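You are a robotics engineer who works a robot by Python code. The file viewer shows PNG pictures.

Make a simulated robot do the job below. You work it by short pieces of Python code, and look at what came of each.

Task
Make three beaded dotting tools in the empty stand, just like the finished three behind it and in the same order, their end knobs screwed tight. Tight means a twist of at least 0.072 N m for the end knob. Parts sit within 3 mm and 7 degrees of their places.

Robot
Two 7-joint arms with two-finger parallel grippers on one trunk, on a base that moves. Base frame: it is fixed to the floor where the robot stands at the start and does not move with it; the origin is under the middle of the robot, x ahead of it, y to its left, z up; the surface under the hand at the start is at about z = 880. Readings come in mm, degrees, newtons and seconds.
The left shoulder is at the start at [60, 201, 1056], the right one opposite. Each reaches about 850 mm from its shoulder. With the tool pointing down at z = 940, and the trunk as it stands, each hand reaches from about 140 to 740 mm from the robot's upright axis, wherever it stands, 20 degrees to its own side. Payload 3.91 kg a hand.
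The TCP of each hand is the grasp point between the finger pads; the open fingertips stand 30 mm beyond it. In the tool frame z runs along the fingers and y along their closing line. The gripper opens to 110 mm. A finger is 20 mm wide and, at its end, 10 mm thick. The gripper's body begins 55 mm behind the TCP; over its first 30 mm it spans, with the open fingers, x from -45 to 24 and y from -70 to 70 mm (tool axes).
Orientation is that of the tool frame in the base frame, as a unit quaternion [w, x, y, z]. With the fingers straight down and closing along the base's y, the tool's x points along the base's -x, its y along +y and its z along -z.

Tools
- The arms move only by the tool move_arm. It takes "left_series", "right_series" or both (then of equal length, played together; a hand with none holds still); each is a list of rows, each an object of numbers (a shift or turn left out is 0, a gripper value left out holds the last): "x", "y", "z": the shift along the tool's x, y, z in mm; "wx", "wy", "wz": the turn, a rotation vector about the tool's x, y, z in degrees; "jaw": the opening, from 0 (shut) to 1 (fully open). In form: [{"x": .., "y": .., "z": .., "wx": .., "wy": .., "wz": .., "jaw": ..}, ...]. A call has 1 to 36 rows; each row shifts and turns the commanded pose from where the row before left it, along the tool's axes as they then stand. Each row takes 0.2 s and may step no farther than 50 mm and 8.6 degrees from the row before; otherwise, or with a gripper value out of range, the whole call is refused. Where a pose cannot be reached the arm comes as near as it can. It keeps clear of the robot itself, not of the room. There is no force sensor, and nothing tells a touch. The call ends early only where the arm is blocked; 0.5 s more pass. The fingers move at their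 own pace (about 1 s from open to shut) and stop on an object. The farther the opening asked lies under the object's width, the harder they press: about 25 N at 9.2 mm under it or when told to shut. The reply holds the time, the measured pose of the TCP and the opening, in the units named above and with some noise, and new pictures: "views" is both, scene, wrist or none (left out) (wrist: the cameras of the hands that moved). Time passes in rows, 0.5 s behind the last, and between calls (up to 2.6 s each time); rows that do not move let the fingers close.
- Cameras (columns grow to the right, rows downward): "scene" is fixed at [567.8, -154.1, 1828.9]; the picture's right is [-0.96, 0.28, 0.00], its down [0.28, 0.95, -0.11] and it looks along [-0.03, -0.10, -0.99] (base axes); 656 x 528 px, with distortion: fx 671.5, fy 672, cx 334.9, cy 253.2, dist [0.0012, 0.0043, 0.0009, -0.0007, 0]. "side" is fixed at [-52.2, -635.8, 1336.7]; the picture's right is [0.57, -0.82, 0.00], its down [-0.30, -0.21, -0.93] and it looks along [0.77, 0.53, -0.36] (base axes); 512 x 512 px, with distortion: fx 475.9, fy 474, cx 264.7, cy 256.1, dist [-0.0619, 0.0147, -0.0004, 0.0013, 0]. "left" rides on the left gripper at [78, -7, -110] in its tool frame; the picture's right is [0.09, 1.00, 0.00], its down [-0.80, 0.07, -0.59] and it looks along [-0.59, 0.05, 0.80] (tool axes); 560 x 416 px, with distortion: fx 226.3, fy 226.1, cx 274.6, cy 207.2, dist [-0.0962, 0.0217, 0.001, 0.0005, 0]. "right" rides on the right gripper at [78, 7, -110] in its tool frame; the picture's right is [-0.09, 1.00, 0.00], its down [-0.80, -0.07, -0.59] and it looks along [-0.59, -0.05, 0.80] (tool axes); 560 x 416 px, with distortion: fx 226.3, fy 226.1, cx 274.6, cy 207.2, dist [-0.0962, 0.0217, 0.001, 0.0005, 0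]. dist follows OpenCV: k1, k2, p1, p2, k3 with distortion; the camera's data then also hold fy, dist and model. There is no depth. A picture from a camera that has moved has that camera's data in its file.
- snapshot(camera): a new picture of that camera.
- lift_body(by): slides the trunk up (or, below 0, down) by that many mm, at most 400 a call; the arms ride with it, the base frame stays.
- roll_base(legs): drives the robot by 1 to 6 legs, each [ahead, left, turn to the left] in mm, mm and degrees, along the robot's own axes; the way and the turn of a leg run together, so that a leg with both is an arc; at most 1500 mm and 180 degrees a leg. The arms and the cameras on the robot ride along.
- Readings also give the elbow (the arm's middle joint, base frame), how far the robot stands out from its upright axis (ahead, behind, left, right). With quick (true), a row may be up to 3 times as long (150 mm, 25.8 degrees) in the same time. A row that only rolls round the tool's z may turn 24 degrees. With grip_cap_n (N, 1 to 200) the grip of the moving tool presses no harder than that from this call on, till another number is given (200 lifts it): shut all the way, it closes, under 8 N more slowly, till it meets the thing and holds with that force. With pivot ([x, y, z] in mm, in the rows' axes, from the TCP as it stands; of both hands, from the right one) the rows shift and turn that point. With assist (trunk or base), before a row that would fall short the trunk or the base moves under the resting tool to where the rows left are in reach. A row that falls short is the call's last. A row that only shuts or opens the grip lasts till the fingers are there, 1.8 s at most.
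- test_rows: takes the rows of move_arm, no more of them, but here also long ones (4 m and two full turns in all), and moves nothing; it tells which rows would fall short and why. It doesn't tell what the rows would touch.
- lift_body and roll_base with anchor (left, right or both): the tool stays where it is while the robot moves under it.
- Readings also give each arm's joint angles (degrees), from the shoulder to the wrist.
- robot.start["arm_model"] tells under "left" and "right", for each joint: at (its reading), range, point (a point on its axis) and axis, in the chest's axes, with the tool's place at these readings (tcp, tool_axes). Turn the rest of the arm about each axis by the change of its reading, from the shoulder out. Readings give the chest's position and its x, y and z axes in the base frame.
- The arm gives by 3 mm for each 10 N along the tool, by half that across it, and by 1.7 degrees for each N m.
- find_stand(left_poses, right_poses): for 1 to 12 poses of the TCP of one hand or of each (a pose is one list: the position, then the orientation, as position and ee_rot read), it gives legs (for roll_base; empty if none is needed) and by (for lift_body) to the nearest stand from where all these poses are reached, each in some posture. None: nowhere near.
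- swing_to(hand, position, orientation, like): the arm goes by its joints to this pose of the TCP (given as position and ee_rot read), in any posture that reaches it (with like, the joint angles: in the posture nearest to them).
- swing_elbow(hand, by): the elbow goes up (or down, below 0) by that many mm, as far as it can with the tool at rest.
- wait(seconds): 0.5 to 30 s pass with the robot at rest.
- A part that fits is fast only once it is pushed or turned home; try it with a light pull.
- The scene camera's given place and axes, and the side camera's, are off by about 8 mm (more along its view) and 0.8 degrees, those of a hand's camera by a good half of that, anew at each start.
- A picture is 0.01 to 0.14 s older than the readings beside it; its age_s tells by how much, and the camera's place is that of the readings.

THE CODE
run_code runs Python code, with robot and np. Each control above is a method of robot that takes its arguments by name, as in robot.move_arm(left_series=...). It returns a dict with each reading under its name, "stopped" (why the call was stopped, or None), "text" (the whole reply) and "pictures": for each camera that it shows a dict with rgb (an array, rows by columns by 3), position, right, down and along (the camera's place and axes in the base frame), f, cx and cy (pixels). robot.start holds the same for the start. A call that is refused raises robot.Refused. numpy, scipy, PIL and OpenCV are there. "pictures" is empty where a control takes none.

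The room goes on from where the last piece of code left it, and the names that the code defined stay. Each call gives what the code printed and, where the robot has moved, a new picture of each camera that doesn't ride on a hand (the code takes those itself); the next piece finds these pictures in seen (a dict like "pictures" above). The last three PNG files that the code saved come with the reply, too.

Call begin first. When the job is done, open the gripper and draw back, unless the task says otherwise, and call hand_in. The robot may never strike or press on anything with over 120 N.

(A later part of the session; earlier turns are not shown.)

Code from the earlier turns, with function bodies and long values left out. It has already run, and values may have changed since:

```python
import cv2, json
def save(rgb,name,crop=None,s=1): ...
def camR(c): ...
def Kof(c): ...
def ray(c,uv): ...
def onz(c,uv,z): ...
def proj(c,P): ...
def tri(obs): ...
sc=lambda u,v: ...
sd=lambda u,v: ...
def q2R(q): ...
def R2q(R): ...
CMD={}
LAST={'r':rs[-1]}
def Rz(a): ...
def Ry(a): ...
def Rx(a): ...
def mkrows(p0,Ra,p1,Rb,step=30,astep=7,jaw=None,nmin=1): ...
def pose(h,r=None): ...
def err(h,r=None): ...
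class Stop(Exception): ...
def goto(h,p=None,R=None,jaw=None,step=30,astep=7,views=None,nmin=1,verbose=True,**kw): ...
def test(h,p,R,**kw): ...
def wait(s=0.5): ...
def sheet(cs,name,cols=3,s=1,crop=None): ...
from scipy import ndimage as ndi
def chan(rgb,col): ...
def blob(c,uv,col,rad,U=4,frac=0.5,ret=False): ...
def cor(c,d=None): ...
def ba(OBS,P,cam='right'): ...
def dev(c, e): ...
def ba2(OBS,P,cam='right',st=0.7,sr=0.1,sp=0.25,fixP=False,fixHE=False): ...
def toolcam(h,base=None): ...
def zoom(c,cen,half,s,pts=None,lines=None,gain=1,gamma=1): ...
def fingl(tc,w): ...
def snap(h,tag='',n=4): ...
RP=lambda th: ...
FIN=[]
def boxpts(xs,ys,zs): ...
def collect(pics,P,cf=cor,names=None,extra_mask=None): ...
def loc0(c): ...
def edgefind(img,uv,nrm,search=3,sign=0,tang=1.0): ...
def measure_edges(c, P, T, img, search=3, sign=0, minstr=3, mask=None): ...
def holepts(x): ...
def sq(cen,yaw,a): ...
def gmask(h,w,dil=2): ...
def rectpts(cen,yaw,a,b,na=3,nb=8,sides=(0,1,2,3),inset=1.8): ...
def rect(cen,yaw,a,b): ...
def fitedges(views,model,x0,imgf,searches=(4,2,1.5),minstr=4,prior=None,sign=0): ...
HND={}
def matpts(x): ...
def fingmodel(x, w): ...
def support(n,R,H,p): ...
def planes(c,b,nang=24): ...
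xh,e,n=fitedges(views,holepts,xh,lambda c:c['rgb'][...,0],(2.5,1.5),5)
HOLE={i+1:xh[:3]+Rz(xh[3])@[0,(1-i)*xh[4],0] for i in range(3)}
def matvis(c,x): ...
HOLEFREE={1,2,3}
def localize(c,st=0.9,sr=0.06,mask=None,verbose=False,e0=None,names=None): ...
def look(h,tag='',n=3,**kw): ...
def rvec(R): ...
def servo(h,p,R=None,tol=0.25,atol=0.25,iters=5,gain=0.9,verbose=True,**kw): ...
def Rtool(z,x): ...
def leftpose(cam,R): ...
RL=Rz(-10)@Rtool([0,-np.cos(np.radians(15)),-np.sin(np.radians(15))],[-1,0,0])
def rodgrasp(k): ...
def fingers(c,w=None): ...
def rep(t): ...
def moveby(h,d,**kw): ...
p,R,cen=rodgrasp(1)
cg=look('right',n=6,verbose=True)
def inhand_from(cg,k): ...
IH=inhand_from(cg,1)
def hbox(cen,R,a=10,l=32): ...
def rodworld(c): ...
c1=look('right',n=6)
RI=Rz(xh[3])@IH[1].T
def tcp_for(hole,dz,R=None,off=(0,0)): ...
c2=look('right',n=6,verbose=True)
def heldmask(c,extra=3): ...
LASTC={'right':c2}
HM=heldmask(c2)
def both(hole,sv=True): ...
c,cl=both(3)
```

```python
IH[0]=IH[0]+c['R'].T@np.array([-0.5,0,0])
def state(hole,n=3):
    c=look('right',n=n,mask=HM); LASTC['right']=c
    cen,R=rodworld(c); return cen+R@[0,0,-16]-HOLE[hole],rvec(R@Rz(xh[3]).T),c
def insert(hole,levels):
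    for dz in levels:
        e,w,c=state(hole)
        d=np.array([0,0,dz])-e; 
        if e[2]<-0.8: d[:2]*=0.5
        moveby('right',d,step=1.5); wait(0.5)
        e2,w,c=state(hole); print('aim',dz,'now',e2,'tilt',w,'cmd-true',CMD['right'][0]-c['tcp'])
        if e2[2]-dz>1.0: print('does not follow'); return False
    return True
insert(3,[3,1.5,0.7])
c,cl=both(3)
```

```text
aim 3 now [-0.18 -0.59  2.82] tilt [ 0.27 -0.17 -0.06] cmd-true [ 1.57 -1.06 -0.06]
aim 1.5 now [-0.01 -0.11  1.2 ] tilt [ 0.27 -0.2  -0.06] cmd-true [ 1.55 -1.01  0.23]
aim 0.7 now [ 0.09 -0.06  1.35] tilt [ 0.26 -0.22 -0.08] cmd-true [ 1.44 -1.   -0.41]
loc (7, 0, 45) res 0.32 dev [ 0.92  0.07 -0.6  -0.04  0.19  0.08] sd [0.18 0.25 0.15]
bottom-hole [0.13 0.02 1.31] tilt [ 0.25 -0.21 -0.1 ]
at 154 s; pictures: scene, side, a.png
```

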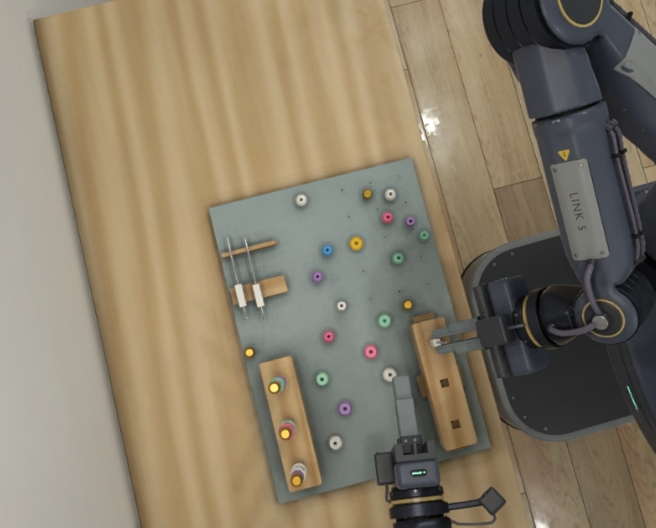

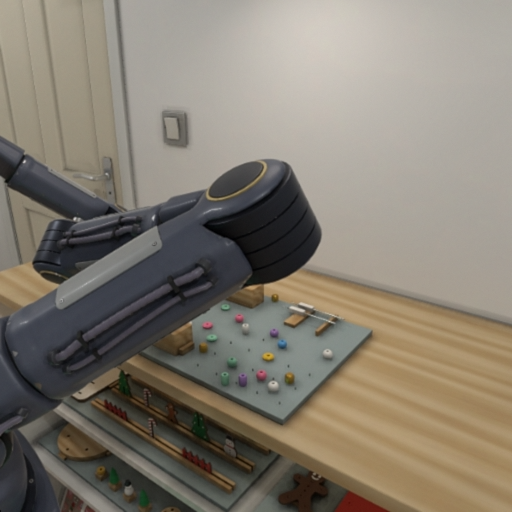

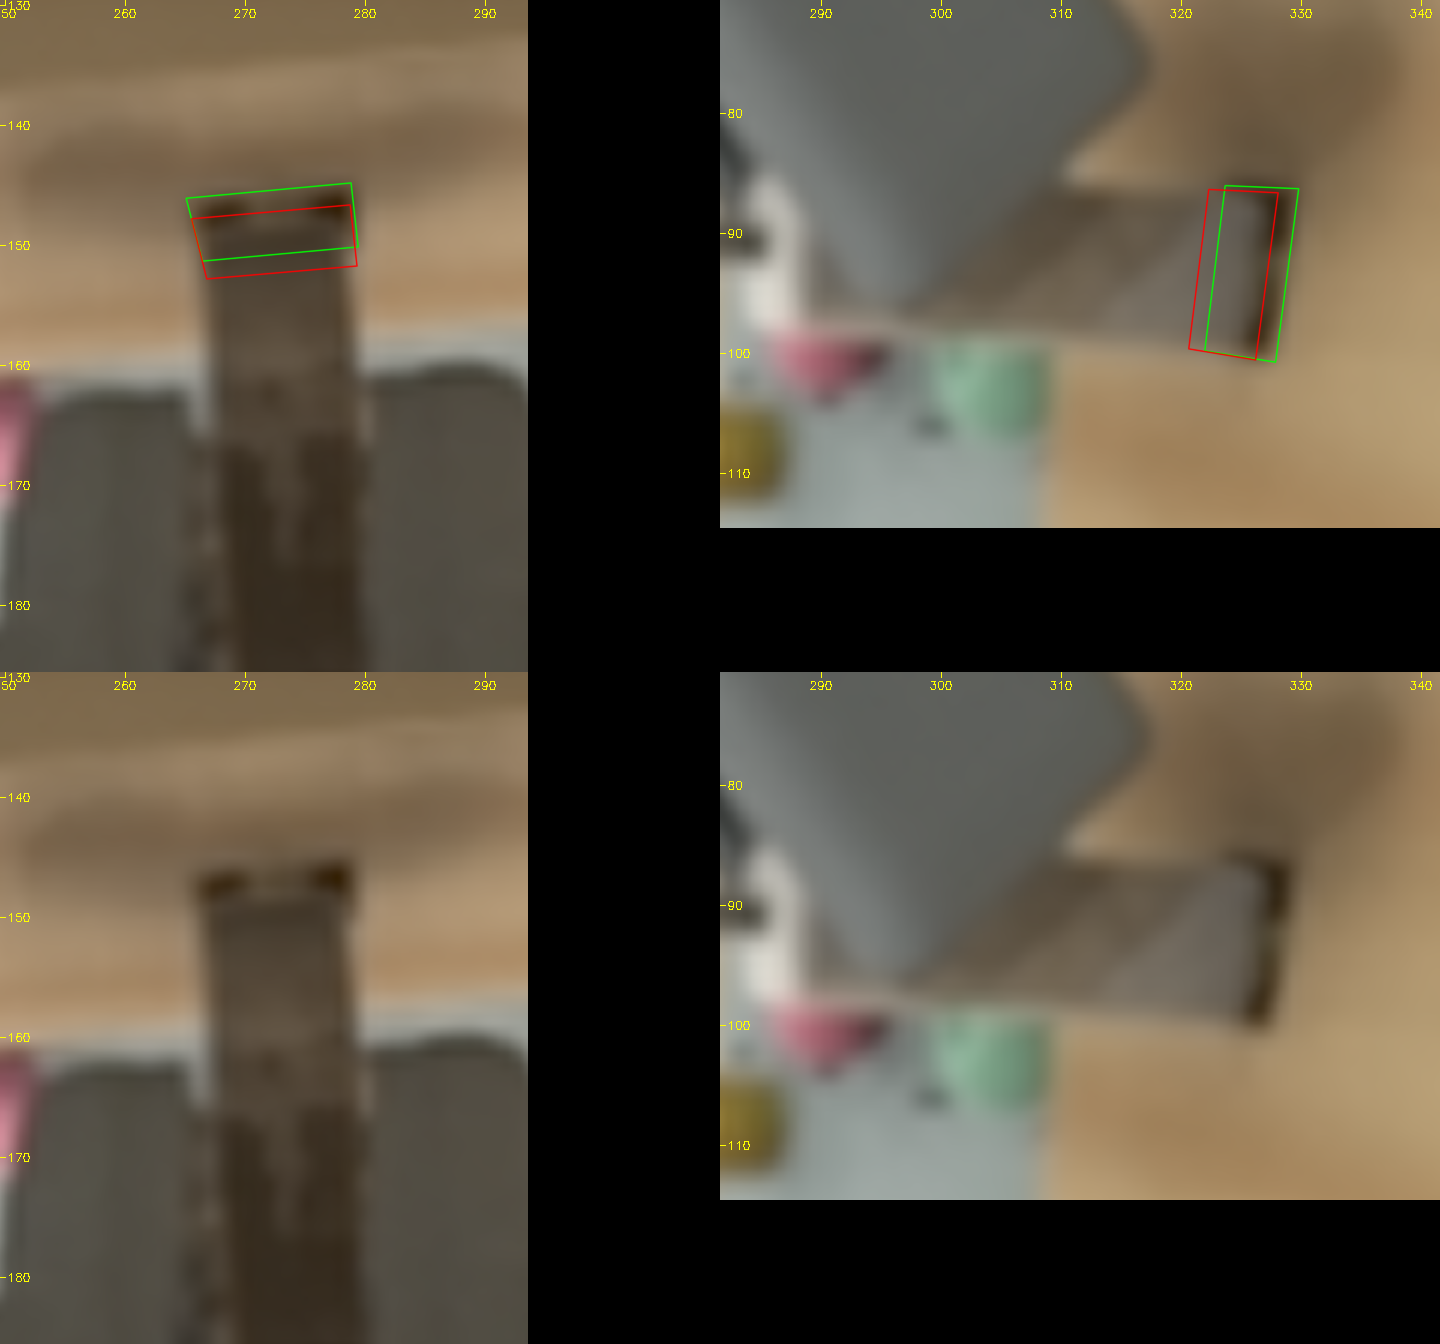

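```python
ok=insert(3,[-1,-3,-5.5])
c,cl=both(3)
```

```text
aim -1 now [ 0.2  -0.08 -1.74] tilt [ 0.27 -0.25 -0.03] cmd-true [ 1.19 -0.97  0.4 ]
aim -3 now [ 0.16  0.12 -2.96] tilt [ 0.3  -0.27 -0.06] cmd-true [ 1.14 -1.12  0.38]
aim -5.5 now [ 0.17  0.18 -5.73] tilt [ 0.28 -0.22 -0.09] cmd-true [ 1.02 -1.22  0.58]
loc (7, 0, 46) res 0.24 dev [ 0.47  0.41 -0.78 -0.02  0.03  0.16] sd [0.19 0.27 0.13]
bottom-hole [ 0.13  0.07 -5.73] tilt [ 0.29 -0.22 -0.05]
at 157 s; pictures: scene, side, a.png
```

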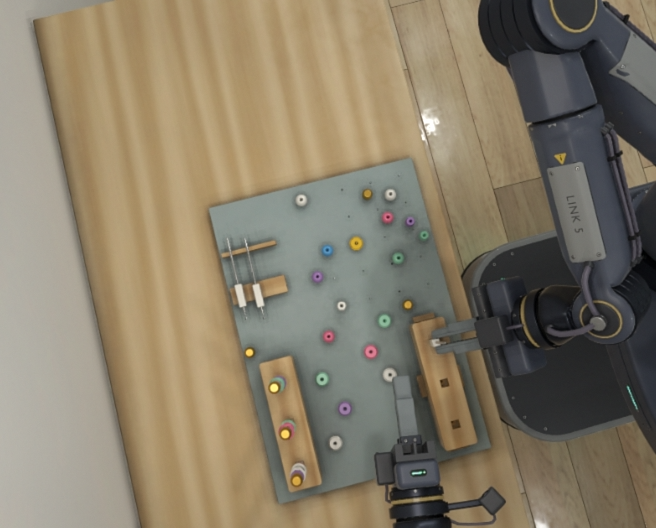

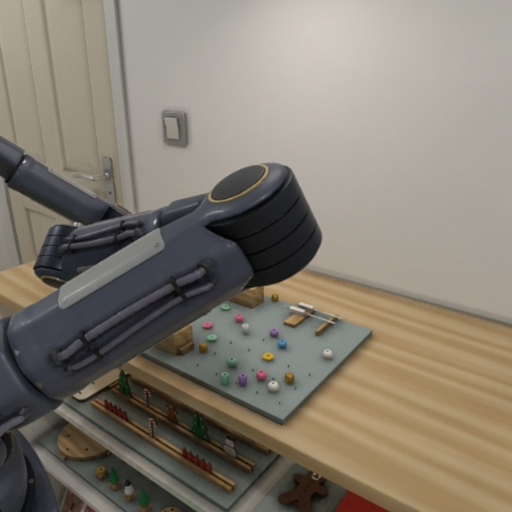

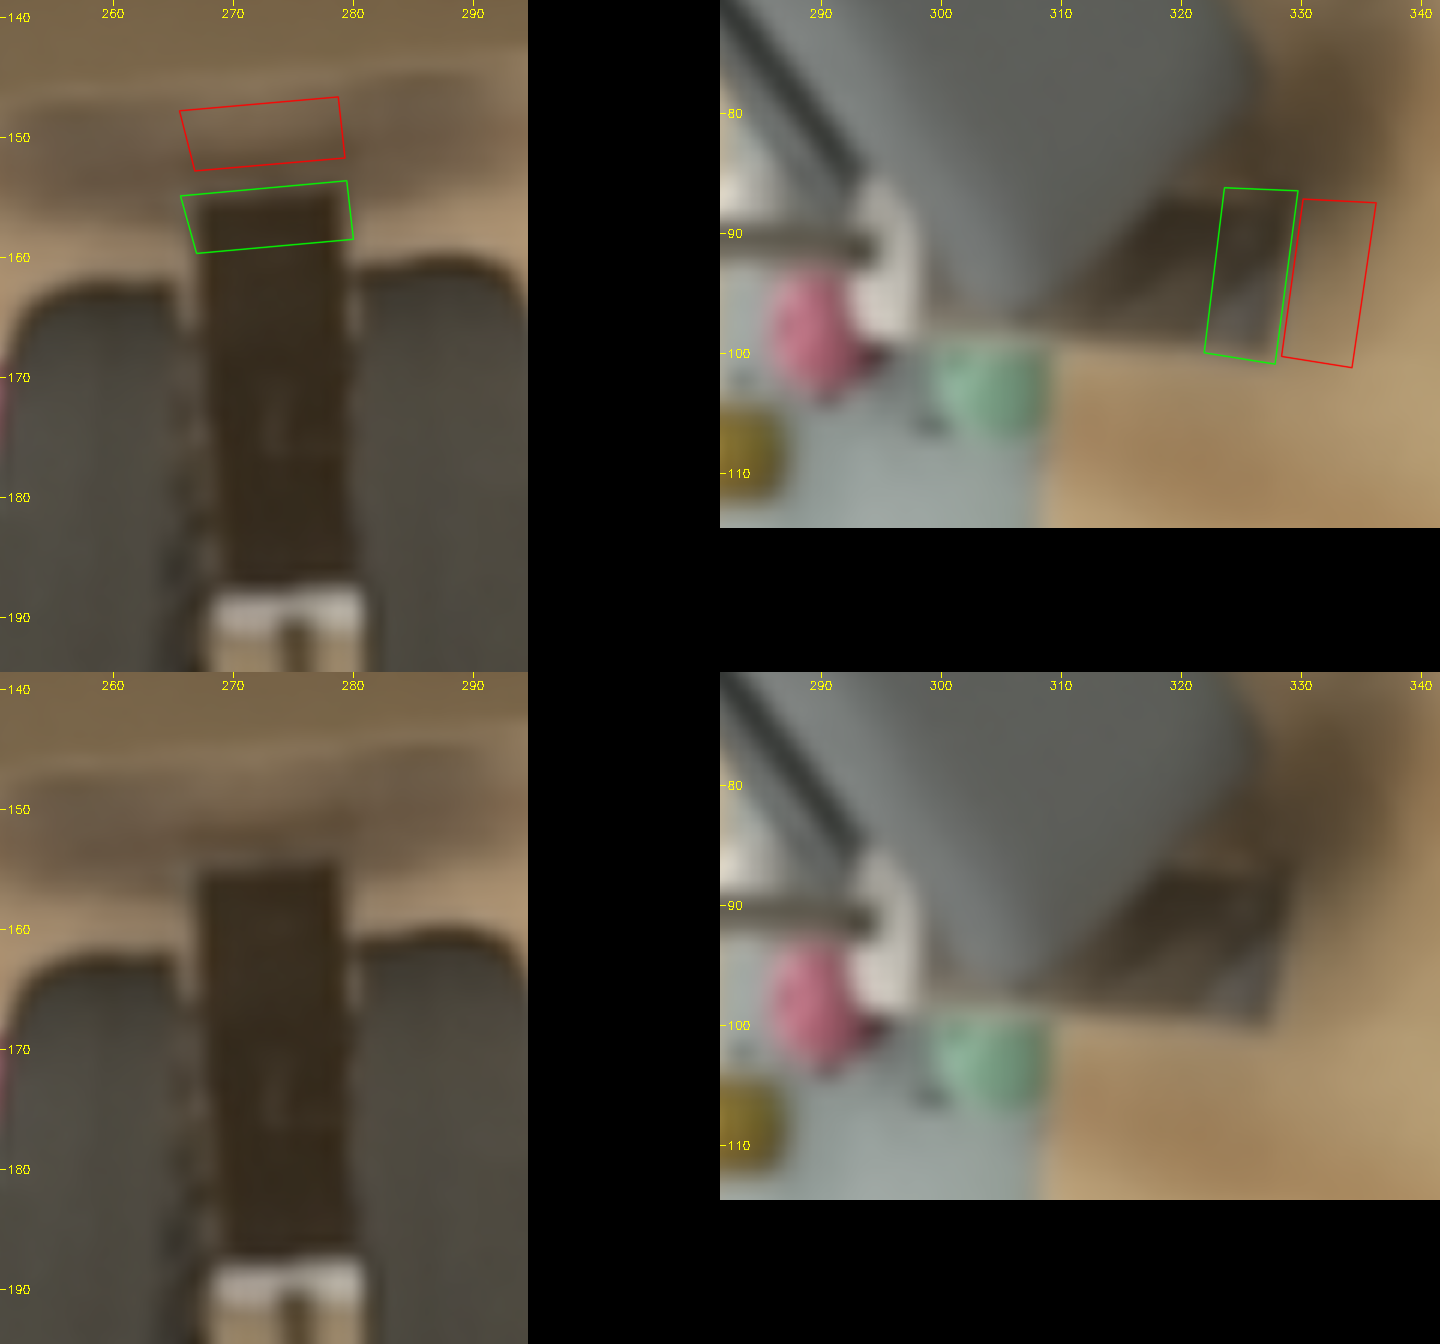

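```python
ok=insert(3,[-8.5,-11])
goto('right',jaw=24/110); wait(0.5)
HOLEFREE.discard(3)
c=look('right',n=6,mask=HM)
moveby('right',[-20,0,15],step=8)
c=look('right',n=6); cl=look('left',n=6,st=1.5,sr=0.15)
def rodlines(c,hole,top=950.):
    return [proj(c,L) for L in hbox(np.r_[HOLE[hole][:2],top-16],Rz(xh[3]))[0:1]]+[proj(c,[np.r_[HOLE[hole][:2],top],np.r_[HOLE[hole][:2],top+72]])]
sheet([zoom(cl,proj(cl,HOLE[3]+[0,0,42]),(75,25),8,lines=rodlines(cl,3)),zoom(cl,proj(cl,HOLE[3]+[0,0,42]),(75,25),8)],'a.png',1)
sheet([zoom(c,proj(c,HOLE[3]+[0,0,42]),(40,70),6,lines=rodlines(c,3))],'b.png',1)
```

```text
aim -8.5 now [-0.61  0.27 -8.09] tilt [ 0.3  -0.27 -0.08] cmd-true [ 1.76 -1.38  0.16]
aim -11 now [ -0.5    0.43 -10.64] tilt [ 0.22 -0.22 -0.09] cmd-true [ 1.95 -1.64 -0.2 ]
right at [ 421.1 -100.1  962.8] err [-1.54  0.64 -1.2 ] [ 0.27  0.08 -0.32] w 23.9
at 162 s; pictures: scene, side, a.png, b.png
```

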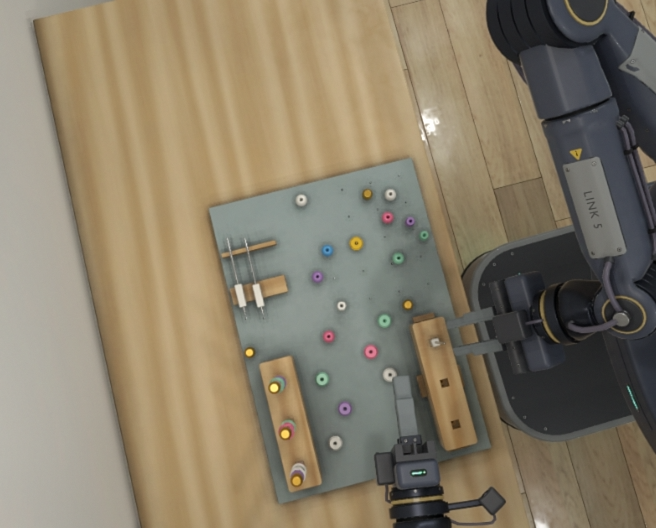

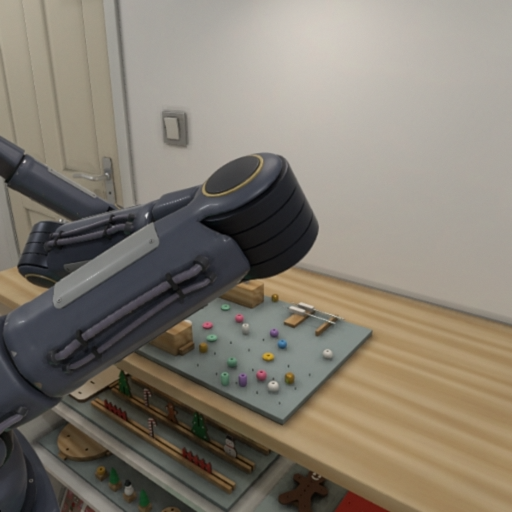

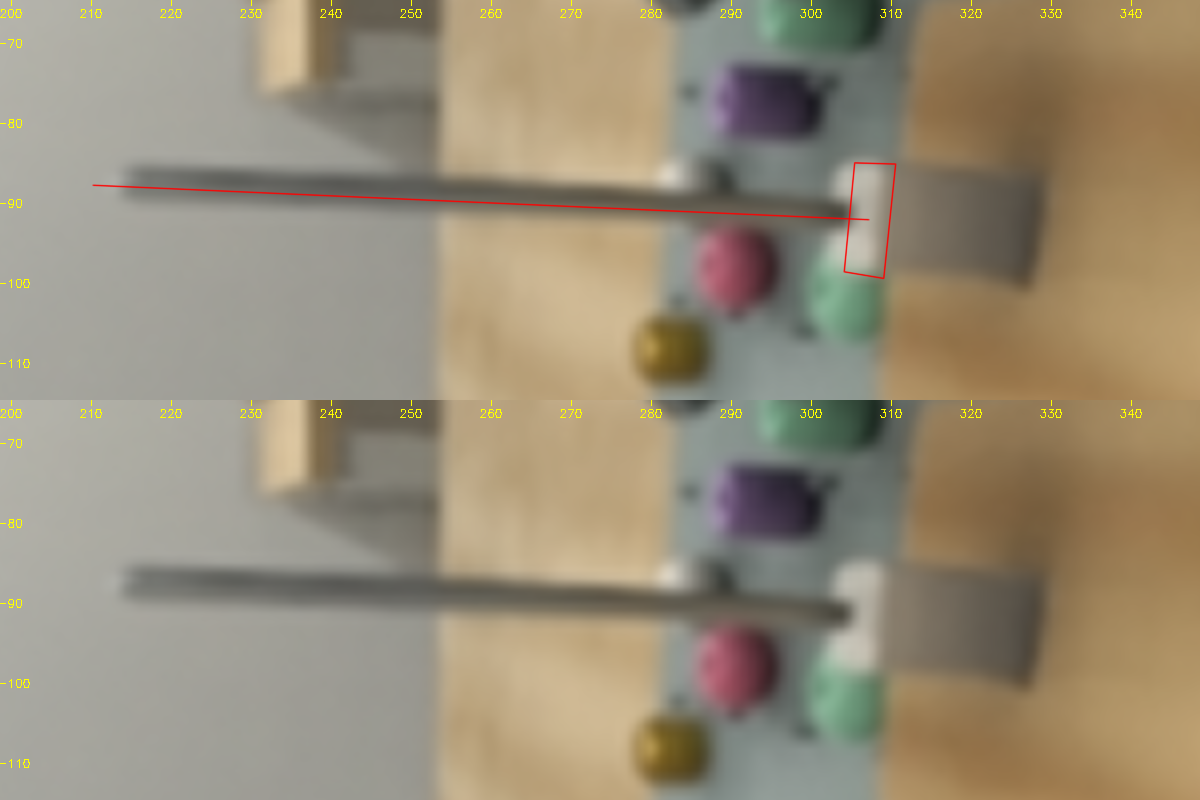

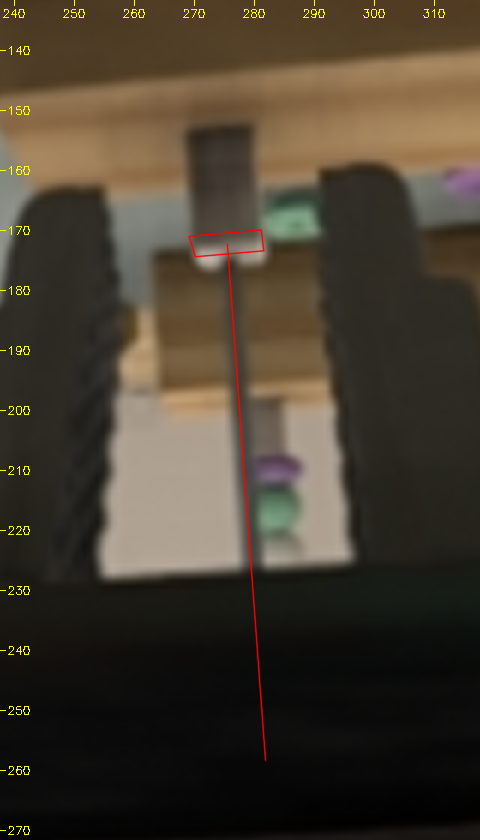

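```python
fl=lambda X,Y:(165+(1100-X-.5)/5-.5,80+(750-Y-.5)/5-.5)
_HF=set(HOLEFREE); HOLEFREE={1,2,3}
F=[localize(c_) for c_ in FIN]; HOLEFREE=_HF
print('t2 knob top',tri([(F[0],fl(247,116)),(F[1],fl(544,90)),(F[2],fl(829,70))]))
print('t2 handle top',tri([(F[0],fl(280,527)),(F[2],fl(845,474))]))
print('t2 handle base',tri([(F[0],fl(287,614)),(F[1],fl(575,589)),(F[2],fl(850,562))]))
print('t2 knob bottom',tri([(F[0],fl(251,196)),(F[1],fl(547,172)),(F[2],fl(831,151))]))
for nm,a,b in [('t2 pucyl',(277,474),(843,425)),('t2 gd',(270,408),(840,358)),('t2 pr',(265,348),(838,299)),('t2 wr',(258,276),(835,228)),('t2 pd',(253,217),(833,172))]:
    print(nm,tri([(F[0],fl(*a)),(F[2],fl(*b))]))
def onplane(c,uv,ax,val):
    d=ray(c,uv)[0]; return c['position']+d*(val-c['position'][ax])/d[ax]
print('mine top front edge',onplane(cl,(309.2,91.6),1,HOLE[3][1]+4.8),onplane(c,(275.7,172.3),0,HOLE[3][0]-4.8))
print('mine tip',onplane(cl,(213.7,87.3),1,HOLE[3][1]),HOLE[3])
```

```text
t2 knob top [ 657.38  -50.96 1027.93]
t2 handle top [656.03 -50.48 950.62]
t2 handle base [654.52 -50.47 933.77]
t2 knob bottom [ 657.14  -50.53 1012.99]
t2 pucyl [656.98 -50.67 960.31]
t2 gd [656.97 -50.56 973.3 ]
t2 pr [657.08 -50.65 984.71]
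t2 wr [656.94 -50.59 998.31]
t2 pd [ 656.83  -50.64 1009.1 ]
mine top front edge [445.69 -95.13 950.37] [441.17 -99.38 951.65]
mine tip [ 445.69  -99.93 1019.56] [445.97 -99.93 934.07]
at 162 s; pictures: none, as the robot has not moved
```

```python
def leave_stand():
    moveby('right',[-15,0,40],step=15)
    goto('right',[400,-220,1030],step=25)
    goto('right',[520,-230,1030],step=25)
def approach_rod(k,w):
    p,R,cen=rodgrasp(k)
    goto('right',[560,-260,1030],R,astep=5,jaw=w/110)
    goto('right',[p[0],p[1]-10,985],R); print(LAST['r']['right_elbow'],LAST['r']['right_joint angles'],LAST['r']['right_width'])
    c=look('right'); moveby('right',p+[0,0,22]-c['tcp'],step=12)
    c=look('right'); moveby('right',p+[0,0,12]-c['tcp'],step=5)
    c=look('right',n=6); print('miss',p+[0,0,12]-c['tcp'],rvec(R@c['R'].T))
    sheet([zoom(c,(275,165),(60,55),8,lines=[proj(c,rect(HND[j][:3],*HND[j][3:])) for j in HND if j>=k]+fingers(c))],'a.png')
    return c
leave_stand()
goto('left',leftpose([452,130,1025],RL),RL,step=20)
c=approach_rod(2,13)
```

```text
right at [ 397.6 -220.4 1029.5] err [-2.4 -0.4 -0.5] [ 0.37  0.08 -0.28] w 23.9
right at [ 518.6 -229.8 1029. ] err [-1.4  0.2 -1. ] [ 0.28 -0.07 -0.07] w 23.9
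left at [509.7  10.2 989. ] err [-3.6   2.05 -0.55] [-0.1  -0.26  0.23] w 0.0
right at [ 559.8 -259.  1029. ] err [-0.2  1.  -1. ] [ 0.11  0.08 -0.17] w 13.0
right at [ 654.4 -260.2  985.5] err [-1.04  0.3   0.5 ] [ 0.26  0.01 -0.02] w 13.0
[341.3, -390.5, 1084.5] [30.2, 73.9, 81.6, 30.0, -49.3, 98.0, 94.9] 13.0
miss [-0.21 -0.09  0.68] [-0.14 -0.07  0.1 ]
at 175 s; pictures: scene, side, a.png
```

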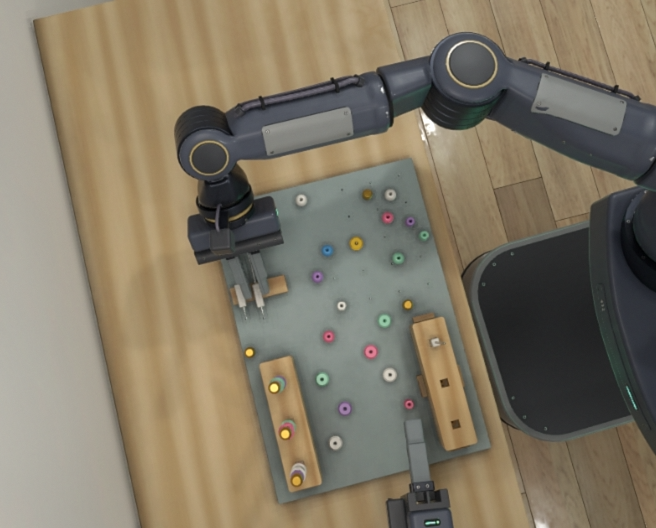

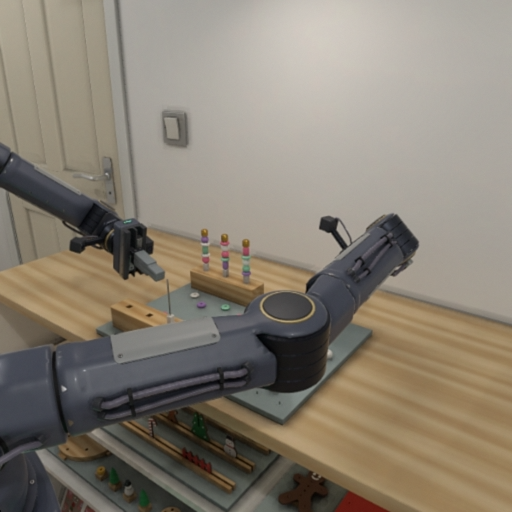

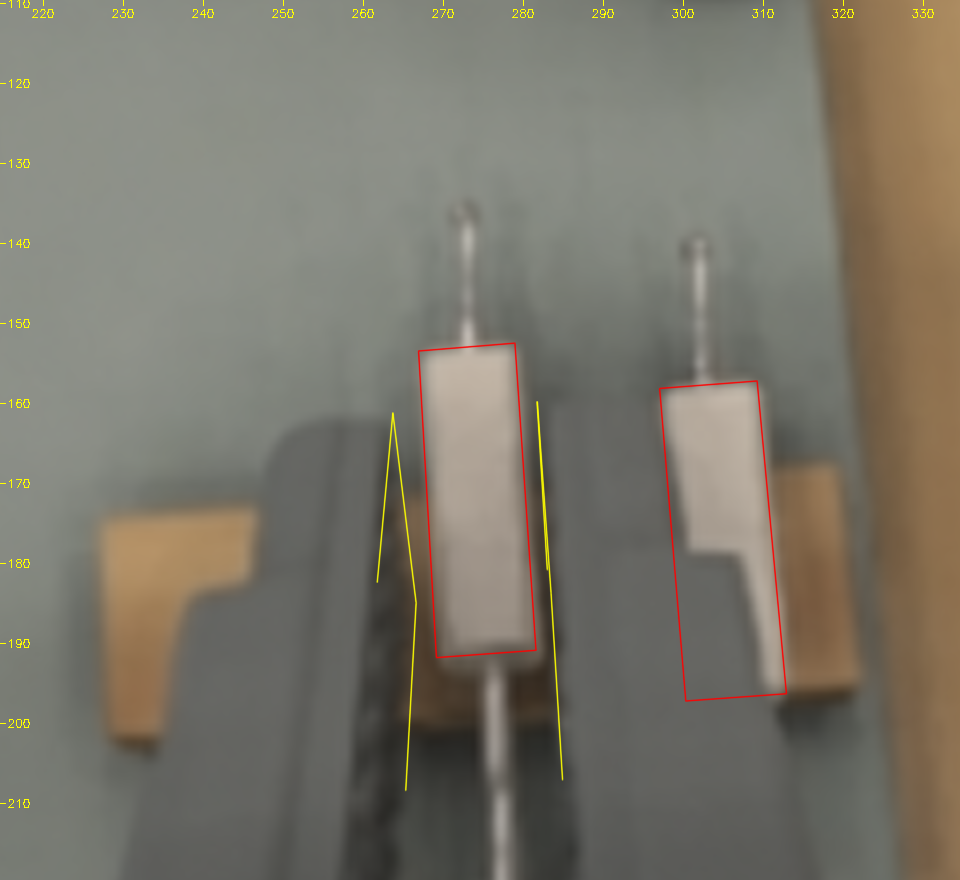

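```python
def grasp_rod(k):
    global IH,RI,HM
    p,R,cen=rodgrasp(k)
    for dz in(7,3,0.3):
        c=look('right'); moveby('right',p+[0,0,dz]-c['tcp'],step=2)
        c=look('right'); e=c['tcp']-p; print(dz,e)
        if abs(e[0])>1.2 or e[2]-dz>1.3: raise Stop('off')
    goto('right',jaw=0,grip_cap_n=25); wait(0.5); print(LAST['r']['right_width'])
    cg=look('right',n=6,verbose=True); IH=inhand_from(cg,k); print(IH[0])
    IH[0][1]=0.05
    RI=Rz(xh[3])@IH[1].T
    IH[0]=IH[0]+RI.T@np.array([-0.5,0,0])
    moveby('right',[0,0,12],step=4); moveby('right',[0,0,48],step=15)
    c1=look('right',n=6)
    return cg,c1
def carry_rod(hole):
    goto('right',[560,-260,1040],step=20)
    goto('right',[510,-220,1090],RI,astep=5)
    goto('right',tcp_for(hole,120),RI,step=20); print(LAST['r']['right_elbow'],LAST['r']['right_joint angles'])
    goto('right',tcp_for(hole,45),RI,step=15)
    c=look('right',mask=HM); goto('right',CMD['right'][0]+tcp_for(hole,24)-c['tcp'],RI@c['R'].T@CMD['right'][1],step=8)
    c=look('right',mask=HM); print(tcp_for(hole,24)-c['tcp'])
    moveby('right',tcp_for(hole,6)-c['tcp'],step=5); wait()
cg,c1=grasp_rod(2)
sheet([zoom(c,(275,170),(45,60),6,lines=[proj(c,L) for L in hbox(*rodworld(c))[:6]]) for c in(cg,c1)],'b.png',2)
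if 8<LAST['r']['right_width']<9.5:
    carry_rod(2); c,cl=both(2)
```

```text
7 [-0.98  0.02  8.12]
3 [ 0.26 -0.04  2.1 ]
0.3 [-0.24 -0.25  1.04]
right at [ 655.4 -249.3  928.8] err [-2.29  1.16 -1.56] [ 0.08  0.2  -0.03] w 9.0
8.9
loc (8, 0, 31) res 0.25 dev [ 1.55 -0.9  -0.95  0.04 -0.04 -0.04] sd [0.09 0.12 0.17]
[ 0.03 -0.43 34.68]
right at [ 558.  -260.9 1038.9] err [-2.  -0.9 -1.1] [ 0.08  0.2  -0.03] w 8.9
right at [ 509.4 -219.2 1091. ] err [-0.6  0.8  1. ] [-0.12  0.15  0.06] w 8.9
right at [ 422.7  -44.3 1093.9] err [-0.75  0.1  -0.79] [-0.13  0.15 -0.19] w 8.9
[257.5, -349.3, 1288.7] [16.5, 37.8, 80.9, 119.7, -89.9, 82.9, 94.8]
right at [ 423.4  -44.5 1017.4] err [-0.05 -0.1  -2.29] [-0.07  0.14 -0.04] w 8.9
right at [425.  -44.1 998.5] err [ 0.66  0.63 -0.68] [-0.18  0.34 -0.05] w 8.9
[-0.56 -0.63 -0.41]
loc (7, 0, 51) res 0.21 dev [ 0.31 -0.02 -0.09  0.03 -0.    0.02] sd [0.2  0.26 0.16]
bottom-hole [-0.17 -0.69  6.1 ] tilt [-0.08  0.19  0.04]
at 195 s; pictures: scene, side, b.png, a.png
```

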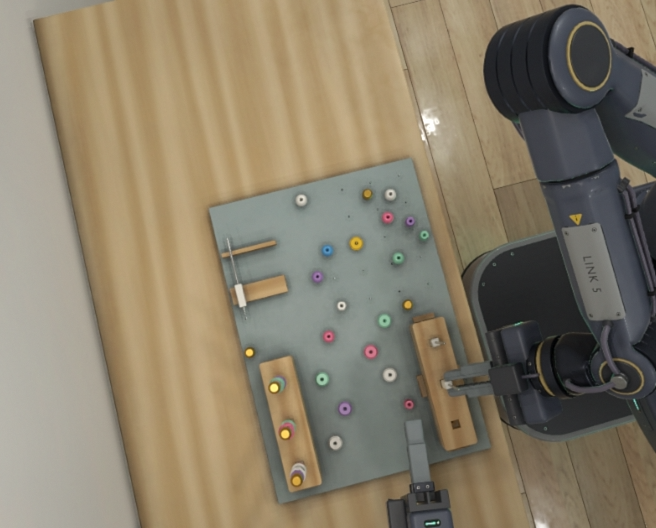

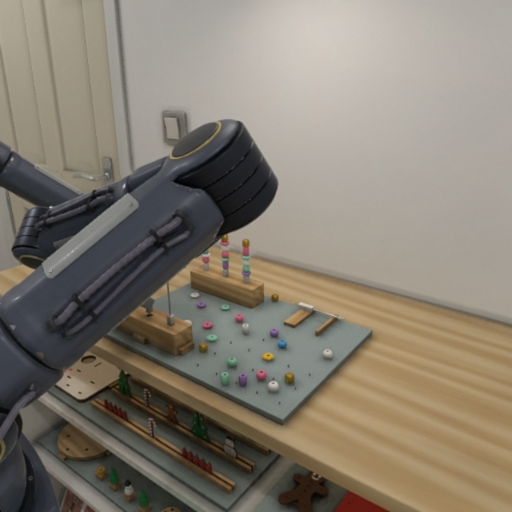

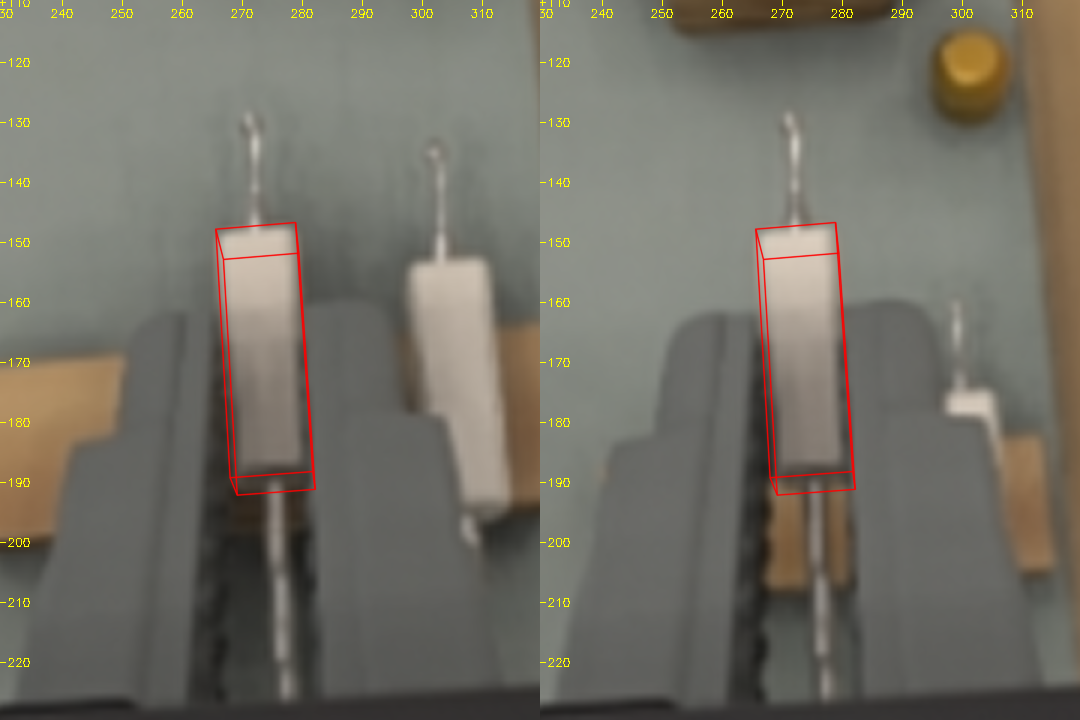

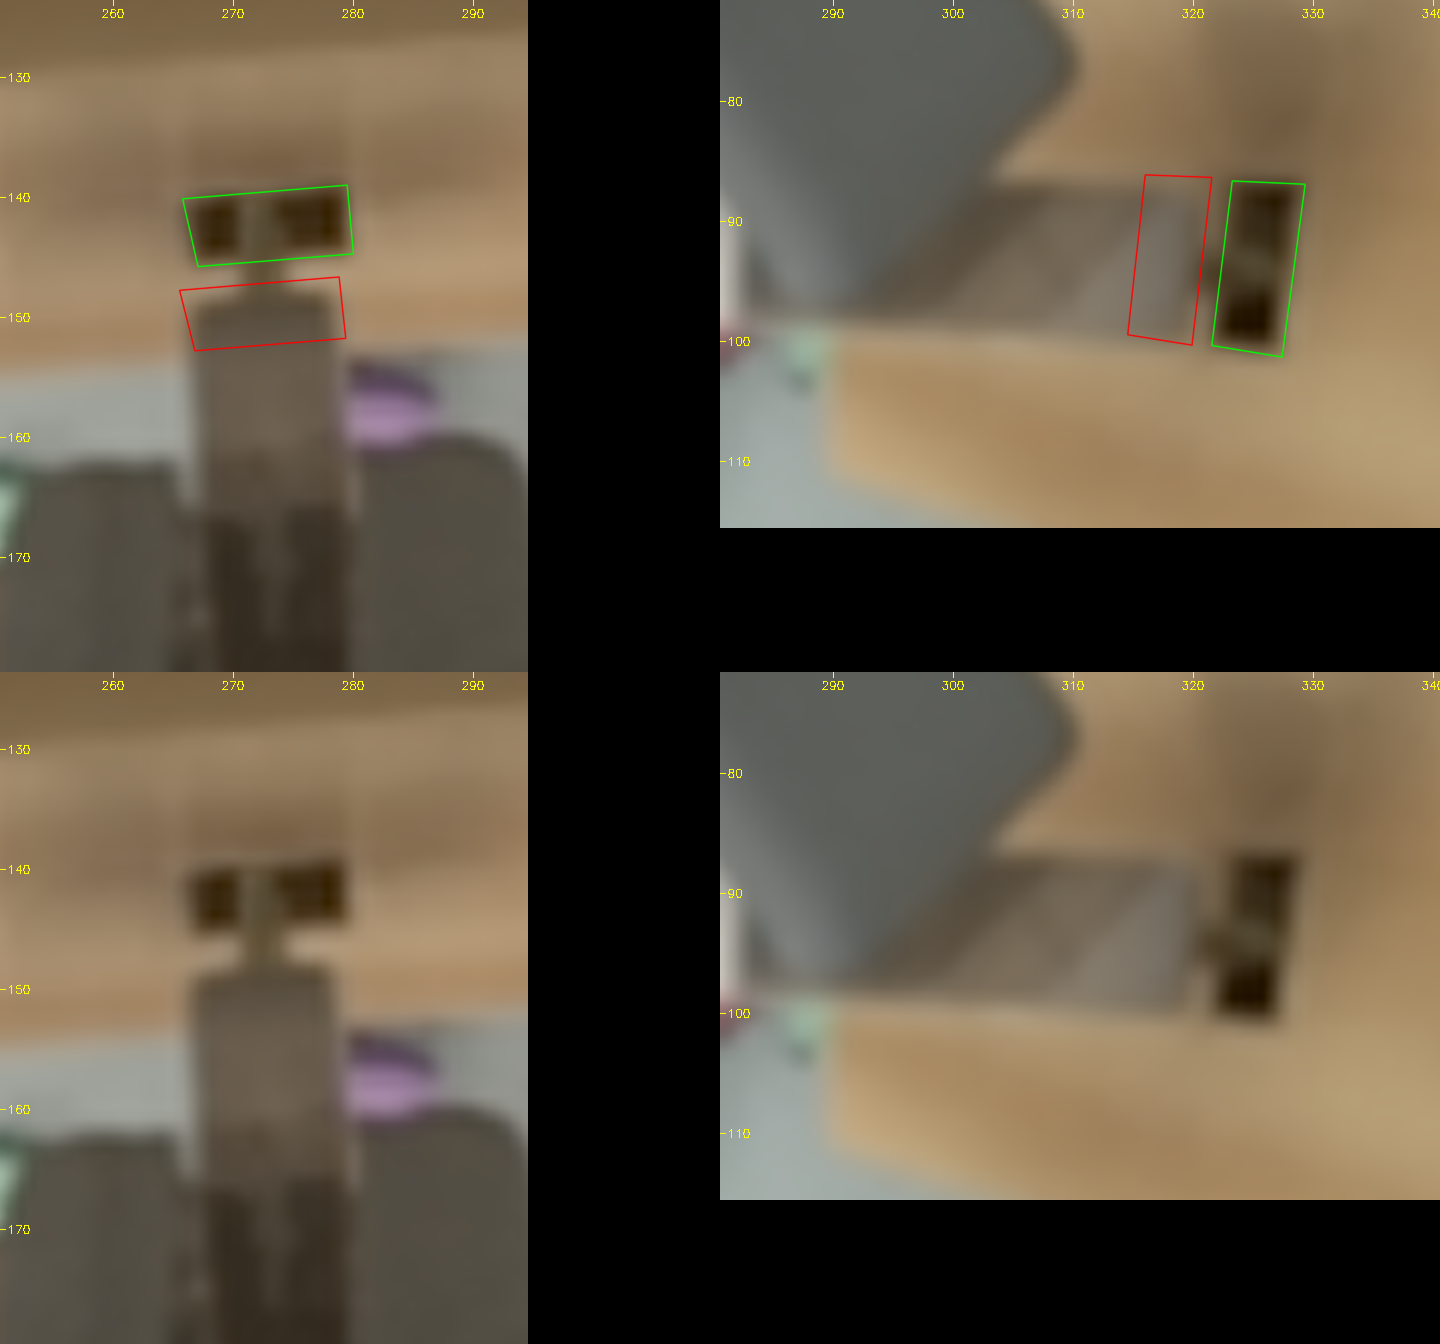

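```python
IH[0]=IH[0]+RI.T@np.array([0.3,0,0])
def gate(hole,tol=0.3):
    insert(hole,[3.5,1.3])
    for i in range(6):
        e,w,c=state(hole)
        if abs(e[:2]).max()<tol: return True
        insert(hole,[1.3] if i%2==0 else [3,1.3])
    return False
def seat(hole):
    if not gate(hole): print('not aligned'); return False
    if not insert(hole,[-1.2,-3.5]): return False
    c=look('right',n=4,mask=HM); 
    prof=ndi.map_coordinates(c['rgb'].mean(2),[np.arange(180,196.),np.full(16,271.)],order=1); print(prof.round())
    return True
ok=seat(2); c,cl=both(2)
```

```text
aim 3.5 now [ 0.25 -0.6   3.64] tilt [-0.06  0.19 -0.01] cmd-true [ 0.15  0.29 -0.25]
aim 1.3 now [-0.52  0.66  0.92] tilt [-0.07  0.18 -0.03] cmd-true [ 0.62 -0.39  0.16]
aim 1.3 now [0.26 0.08 1.56] tilt [-0.07  0.18 -0.04] cmd-true [ 0.37 -0.47 -0.1 ]
aim -1.2 now [-0.27  0.14 -1.2 ] tilt [-0.04  0.21  0.  ] cmd-true [ 0.62 -0.53 -0.07]
aim -3.5 now [-0.55 -0.01 -4.2 ] tilt [-0.08  0.18  0.01] cmd-true [ 1.06 -0.49  0.65]
[ 20.  21.  21.  21.  22.  22.  22.  33.  78. 127. 132. 113.  84.  84.  89.  92.]
loc (7, 0, 45) res 0.19 dev [ 0.9  -0.26  0.38  0.   -0.    0.02] sd [0.21 0.27 0.17]
bottom-hole [-0.57  0.01 -4.18] tilt [-0.08  0.17  0.01]
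at 201 s; pictures: scene, side, a.png
```

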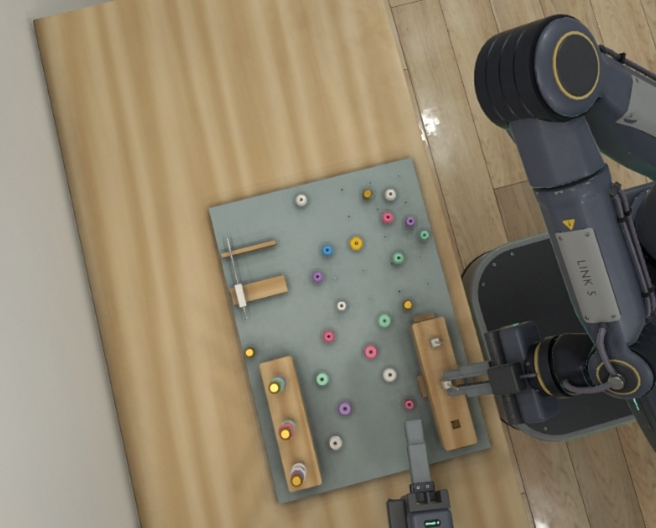

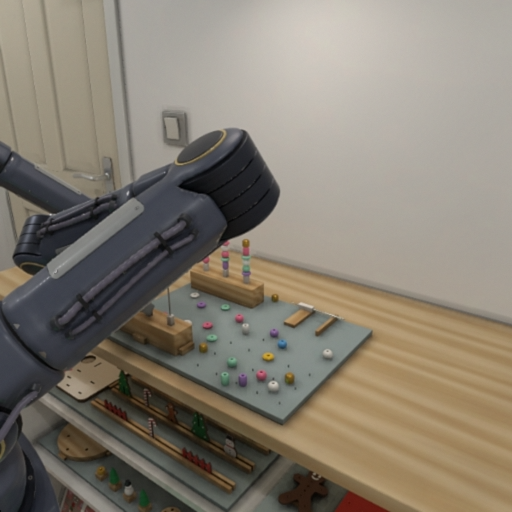

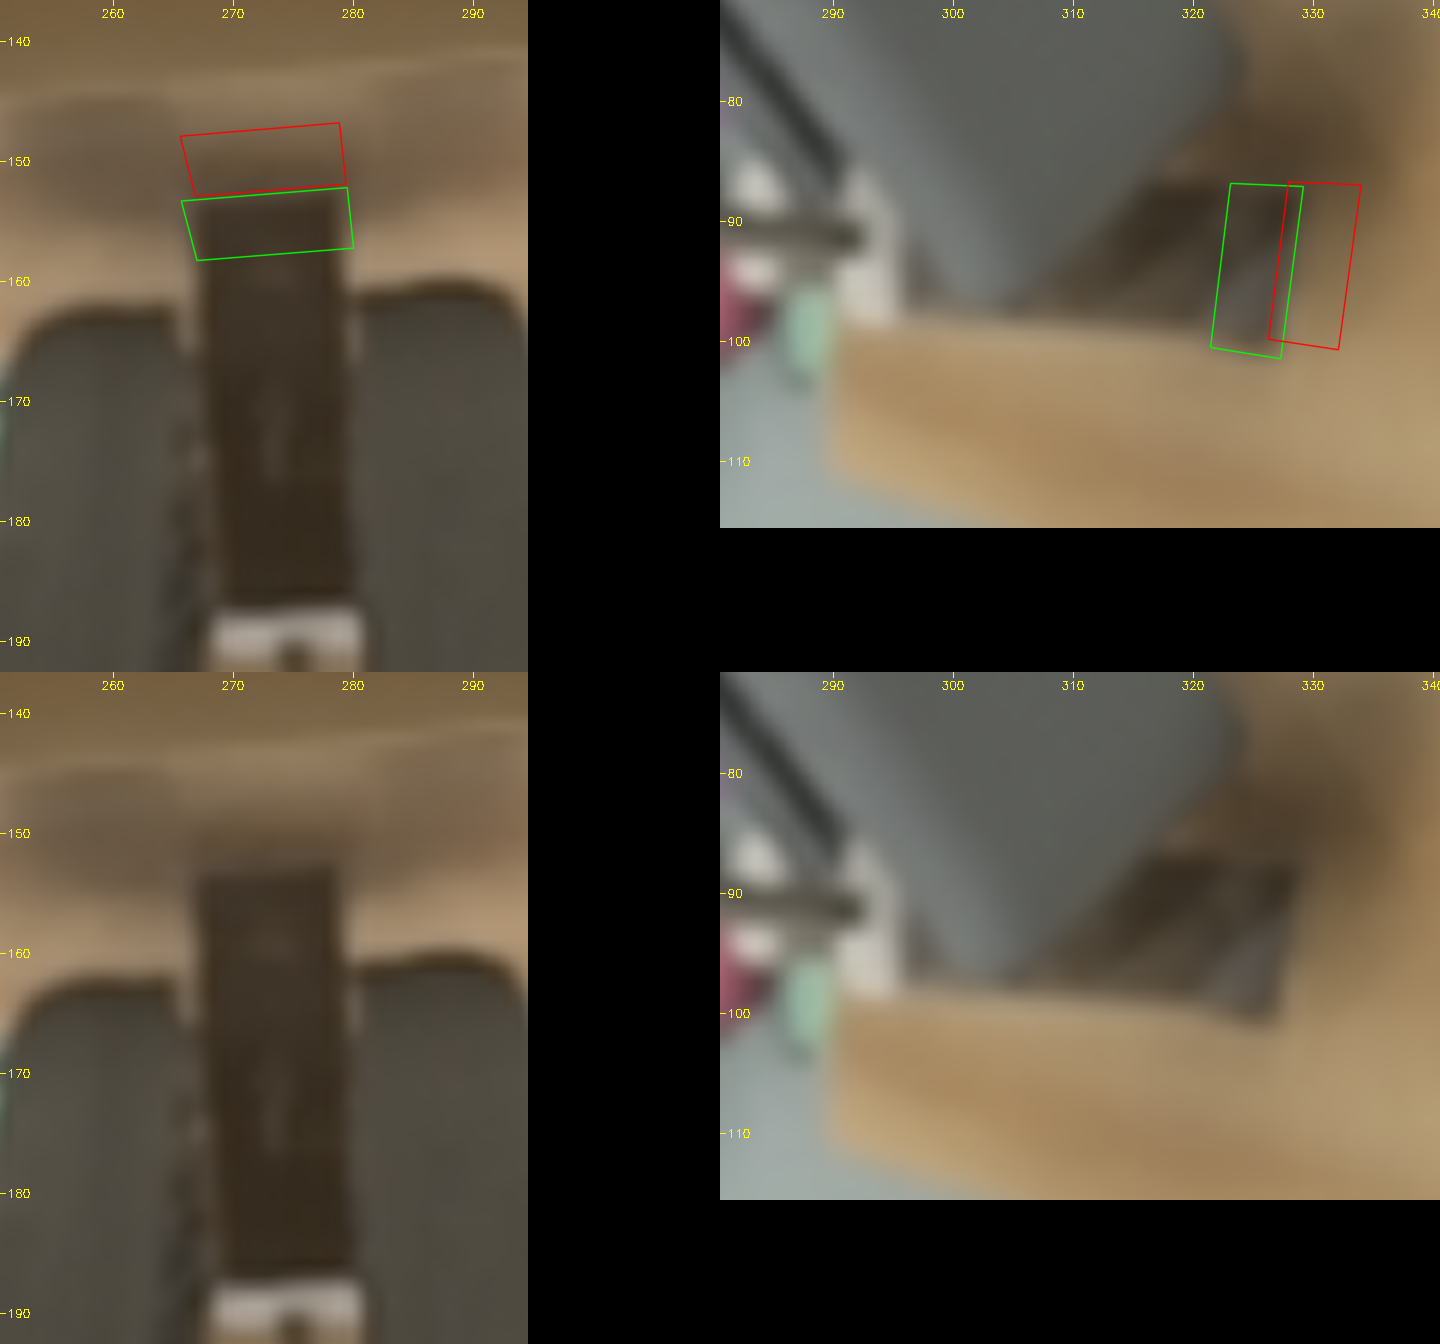

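```python
def finish_rod(hole):
    if not insert(hole,[-7.5,-11]): raise Stop('stuck')
    goto('right',jaw=24/110); wait(0.5); HOLEFREE.discard(hole)
    moveby('right',[-20,0,15],step=8)
    c=look('right',n=6); cl=look('left',n=6,st=1.5,sr=0.15)
    sheet([zoom(cl,proj(cl,HOLE[hole]+[0,0,42]),(75,25),8,lines=rodlines(cl,hole,951))],'a.png',1)
    sheet([zoom(c,proj(c,HOLE[hole]+[0,0,30]),(40,40),6,lines=rodlines(c,hole,951))],'b.png',1)
def leave_stand():
    moveby('right',[-15,0,40],step=15); moveby('right',[0,0,50],step=25)
    goto('right',[400,-220,1070],step=25)
    goto('right',[520,-230,1040],step=25)
finish_rod(2); leave_stand()
goto('left',leftpose([453.5,185,1025],RL),RL,step=20)
p,R,cen=rodgrasp(3)
print(test('right',p+[0,0,60],R)); print(test('right',p,R)); print(test('right',p+[6,0,0],R))
```

```text
aim -7.5 now [ 0.55 -0.1  -7.12] tilt [-0.08  0.23 -0.04] cmd-true [ 0.2  -0.43  0.25]
aim -11 now [ -0.19  -0.17 -10.29] tilt [ 0.16 -0.09 -0.03] cmd-true [ 0.91 -0.14 -0.3 ]
right at [421.8 -42.6 964. ] err [-2.01  2.21 -0.06] [0.04 0.34 0.04] w 23.8
right at [ 398.4 -219.8 1070.1] err [-1.6  0.2  0.1] [-0.03  0.08 -0.11] w 23.8
right at [ 518.5 -229.5 1039.3] err [-1.5  0.5 -0.7] [0.14 0.23 0.08] w 23.8
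left at [513.   68.5 988.7] err [-1.8   5.35 -0.85] [-0.09 -0.17  0.16] w 0.0
every row is in reach
every row is in reach
every row is in reach
at 214 s; pictures: scene, side, a.png, b.png
```

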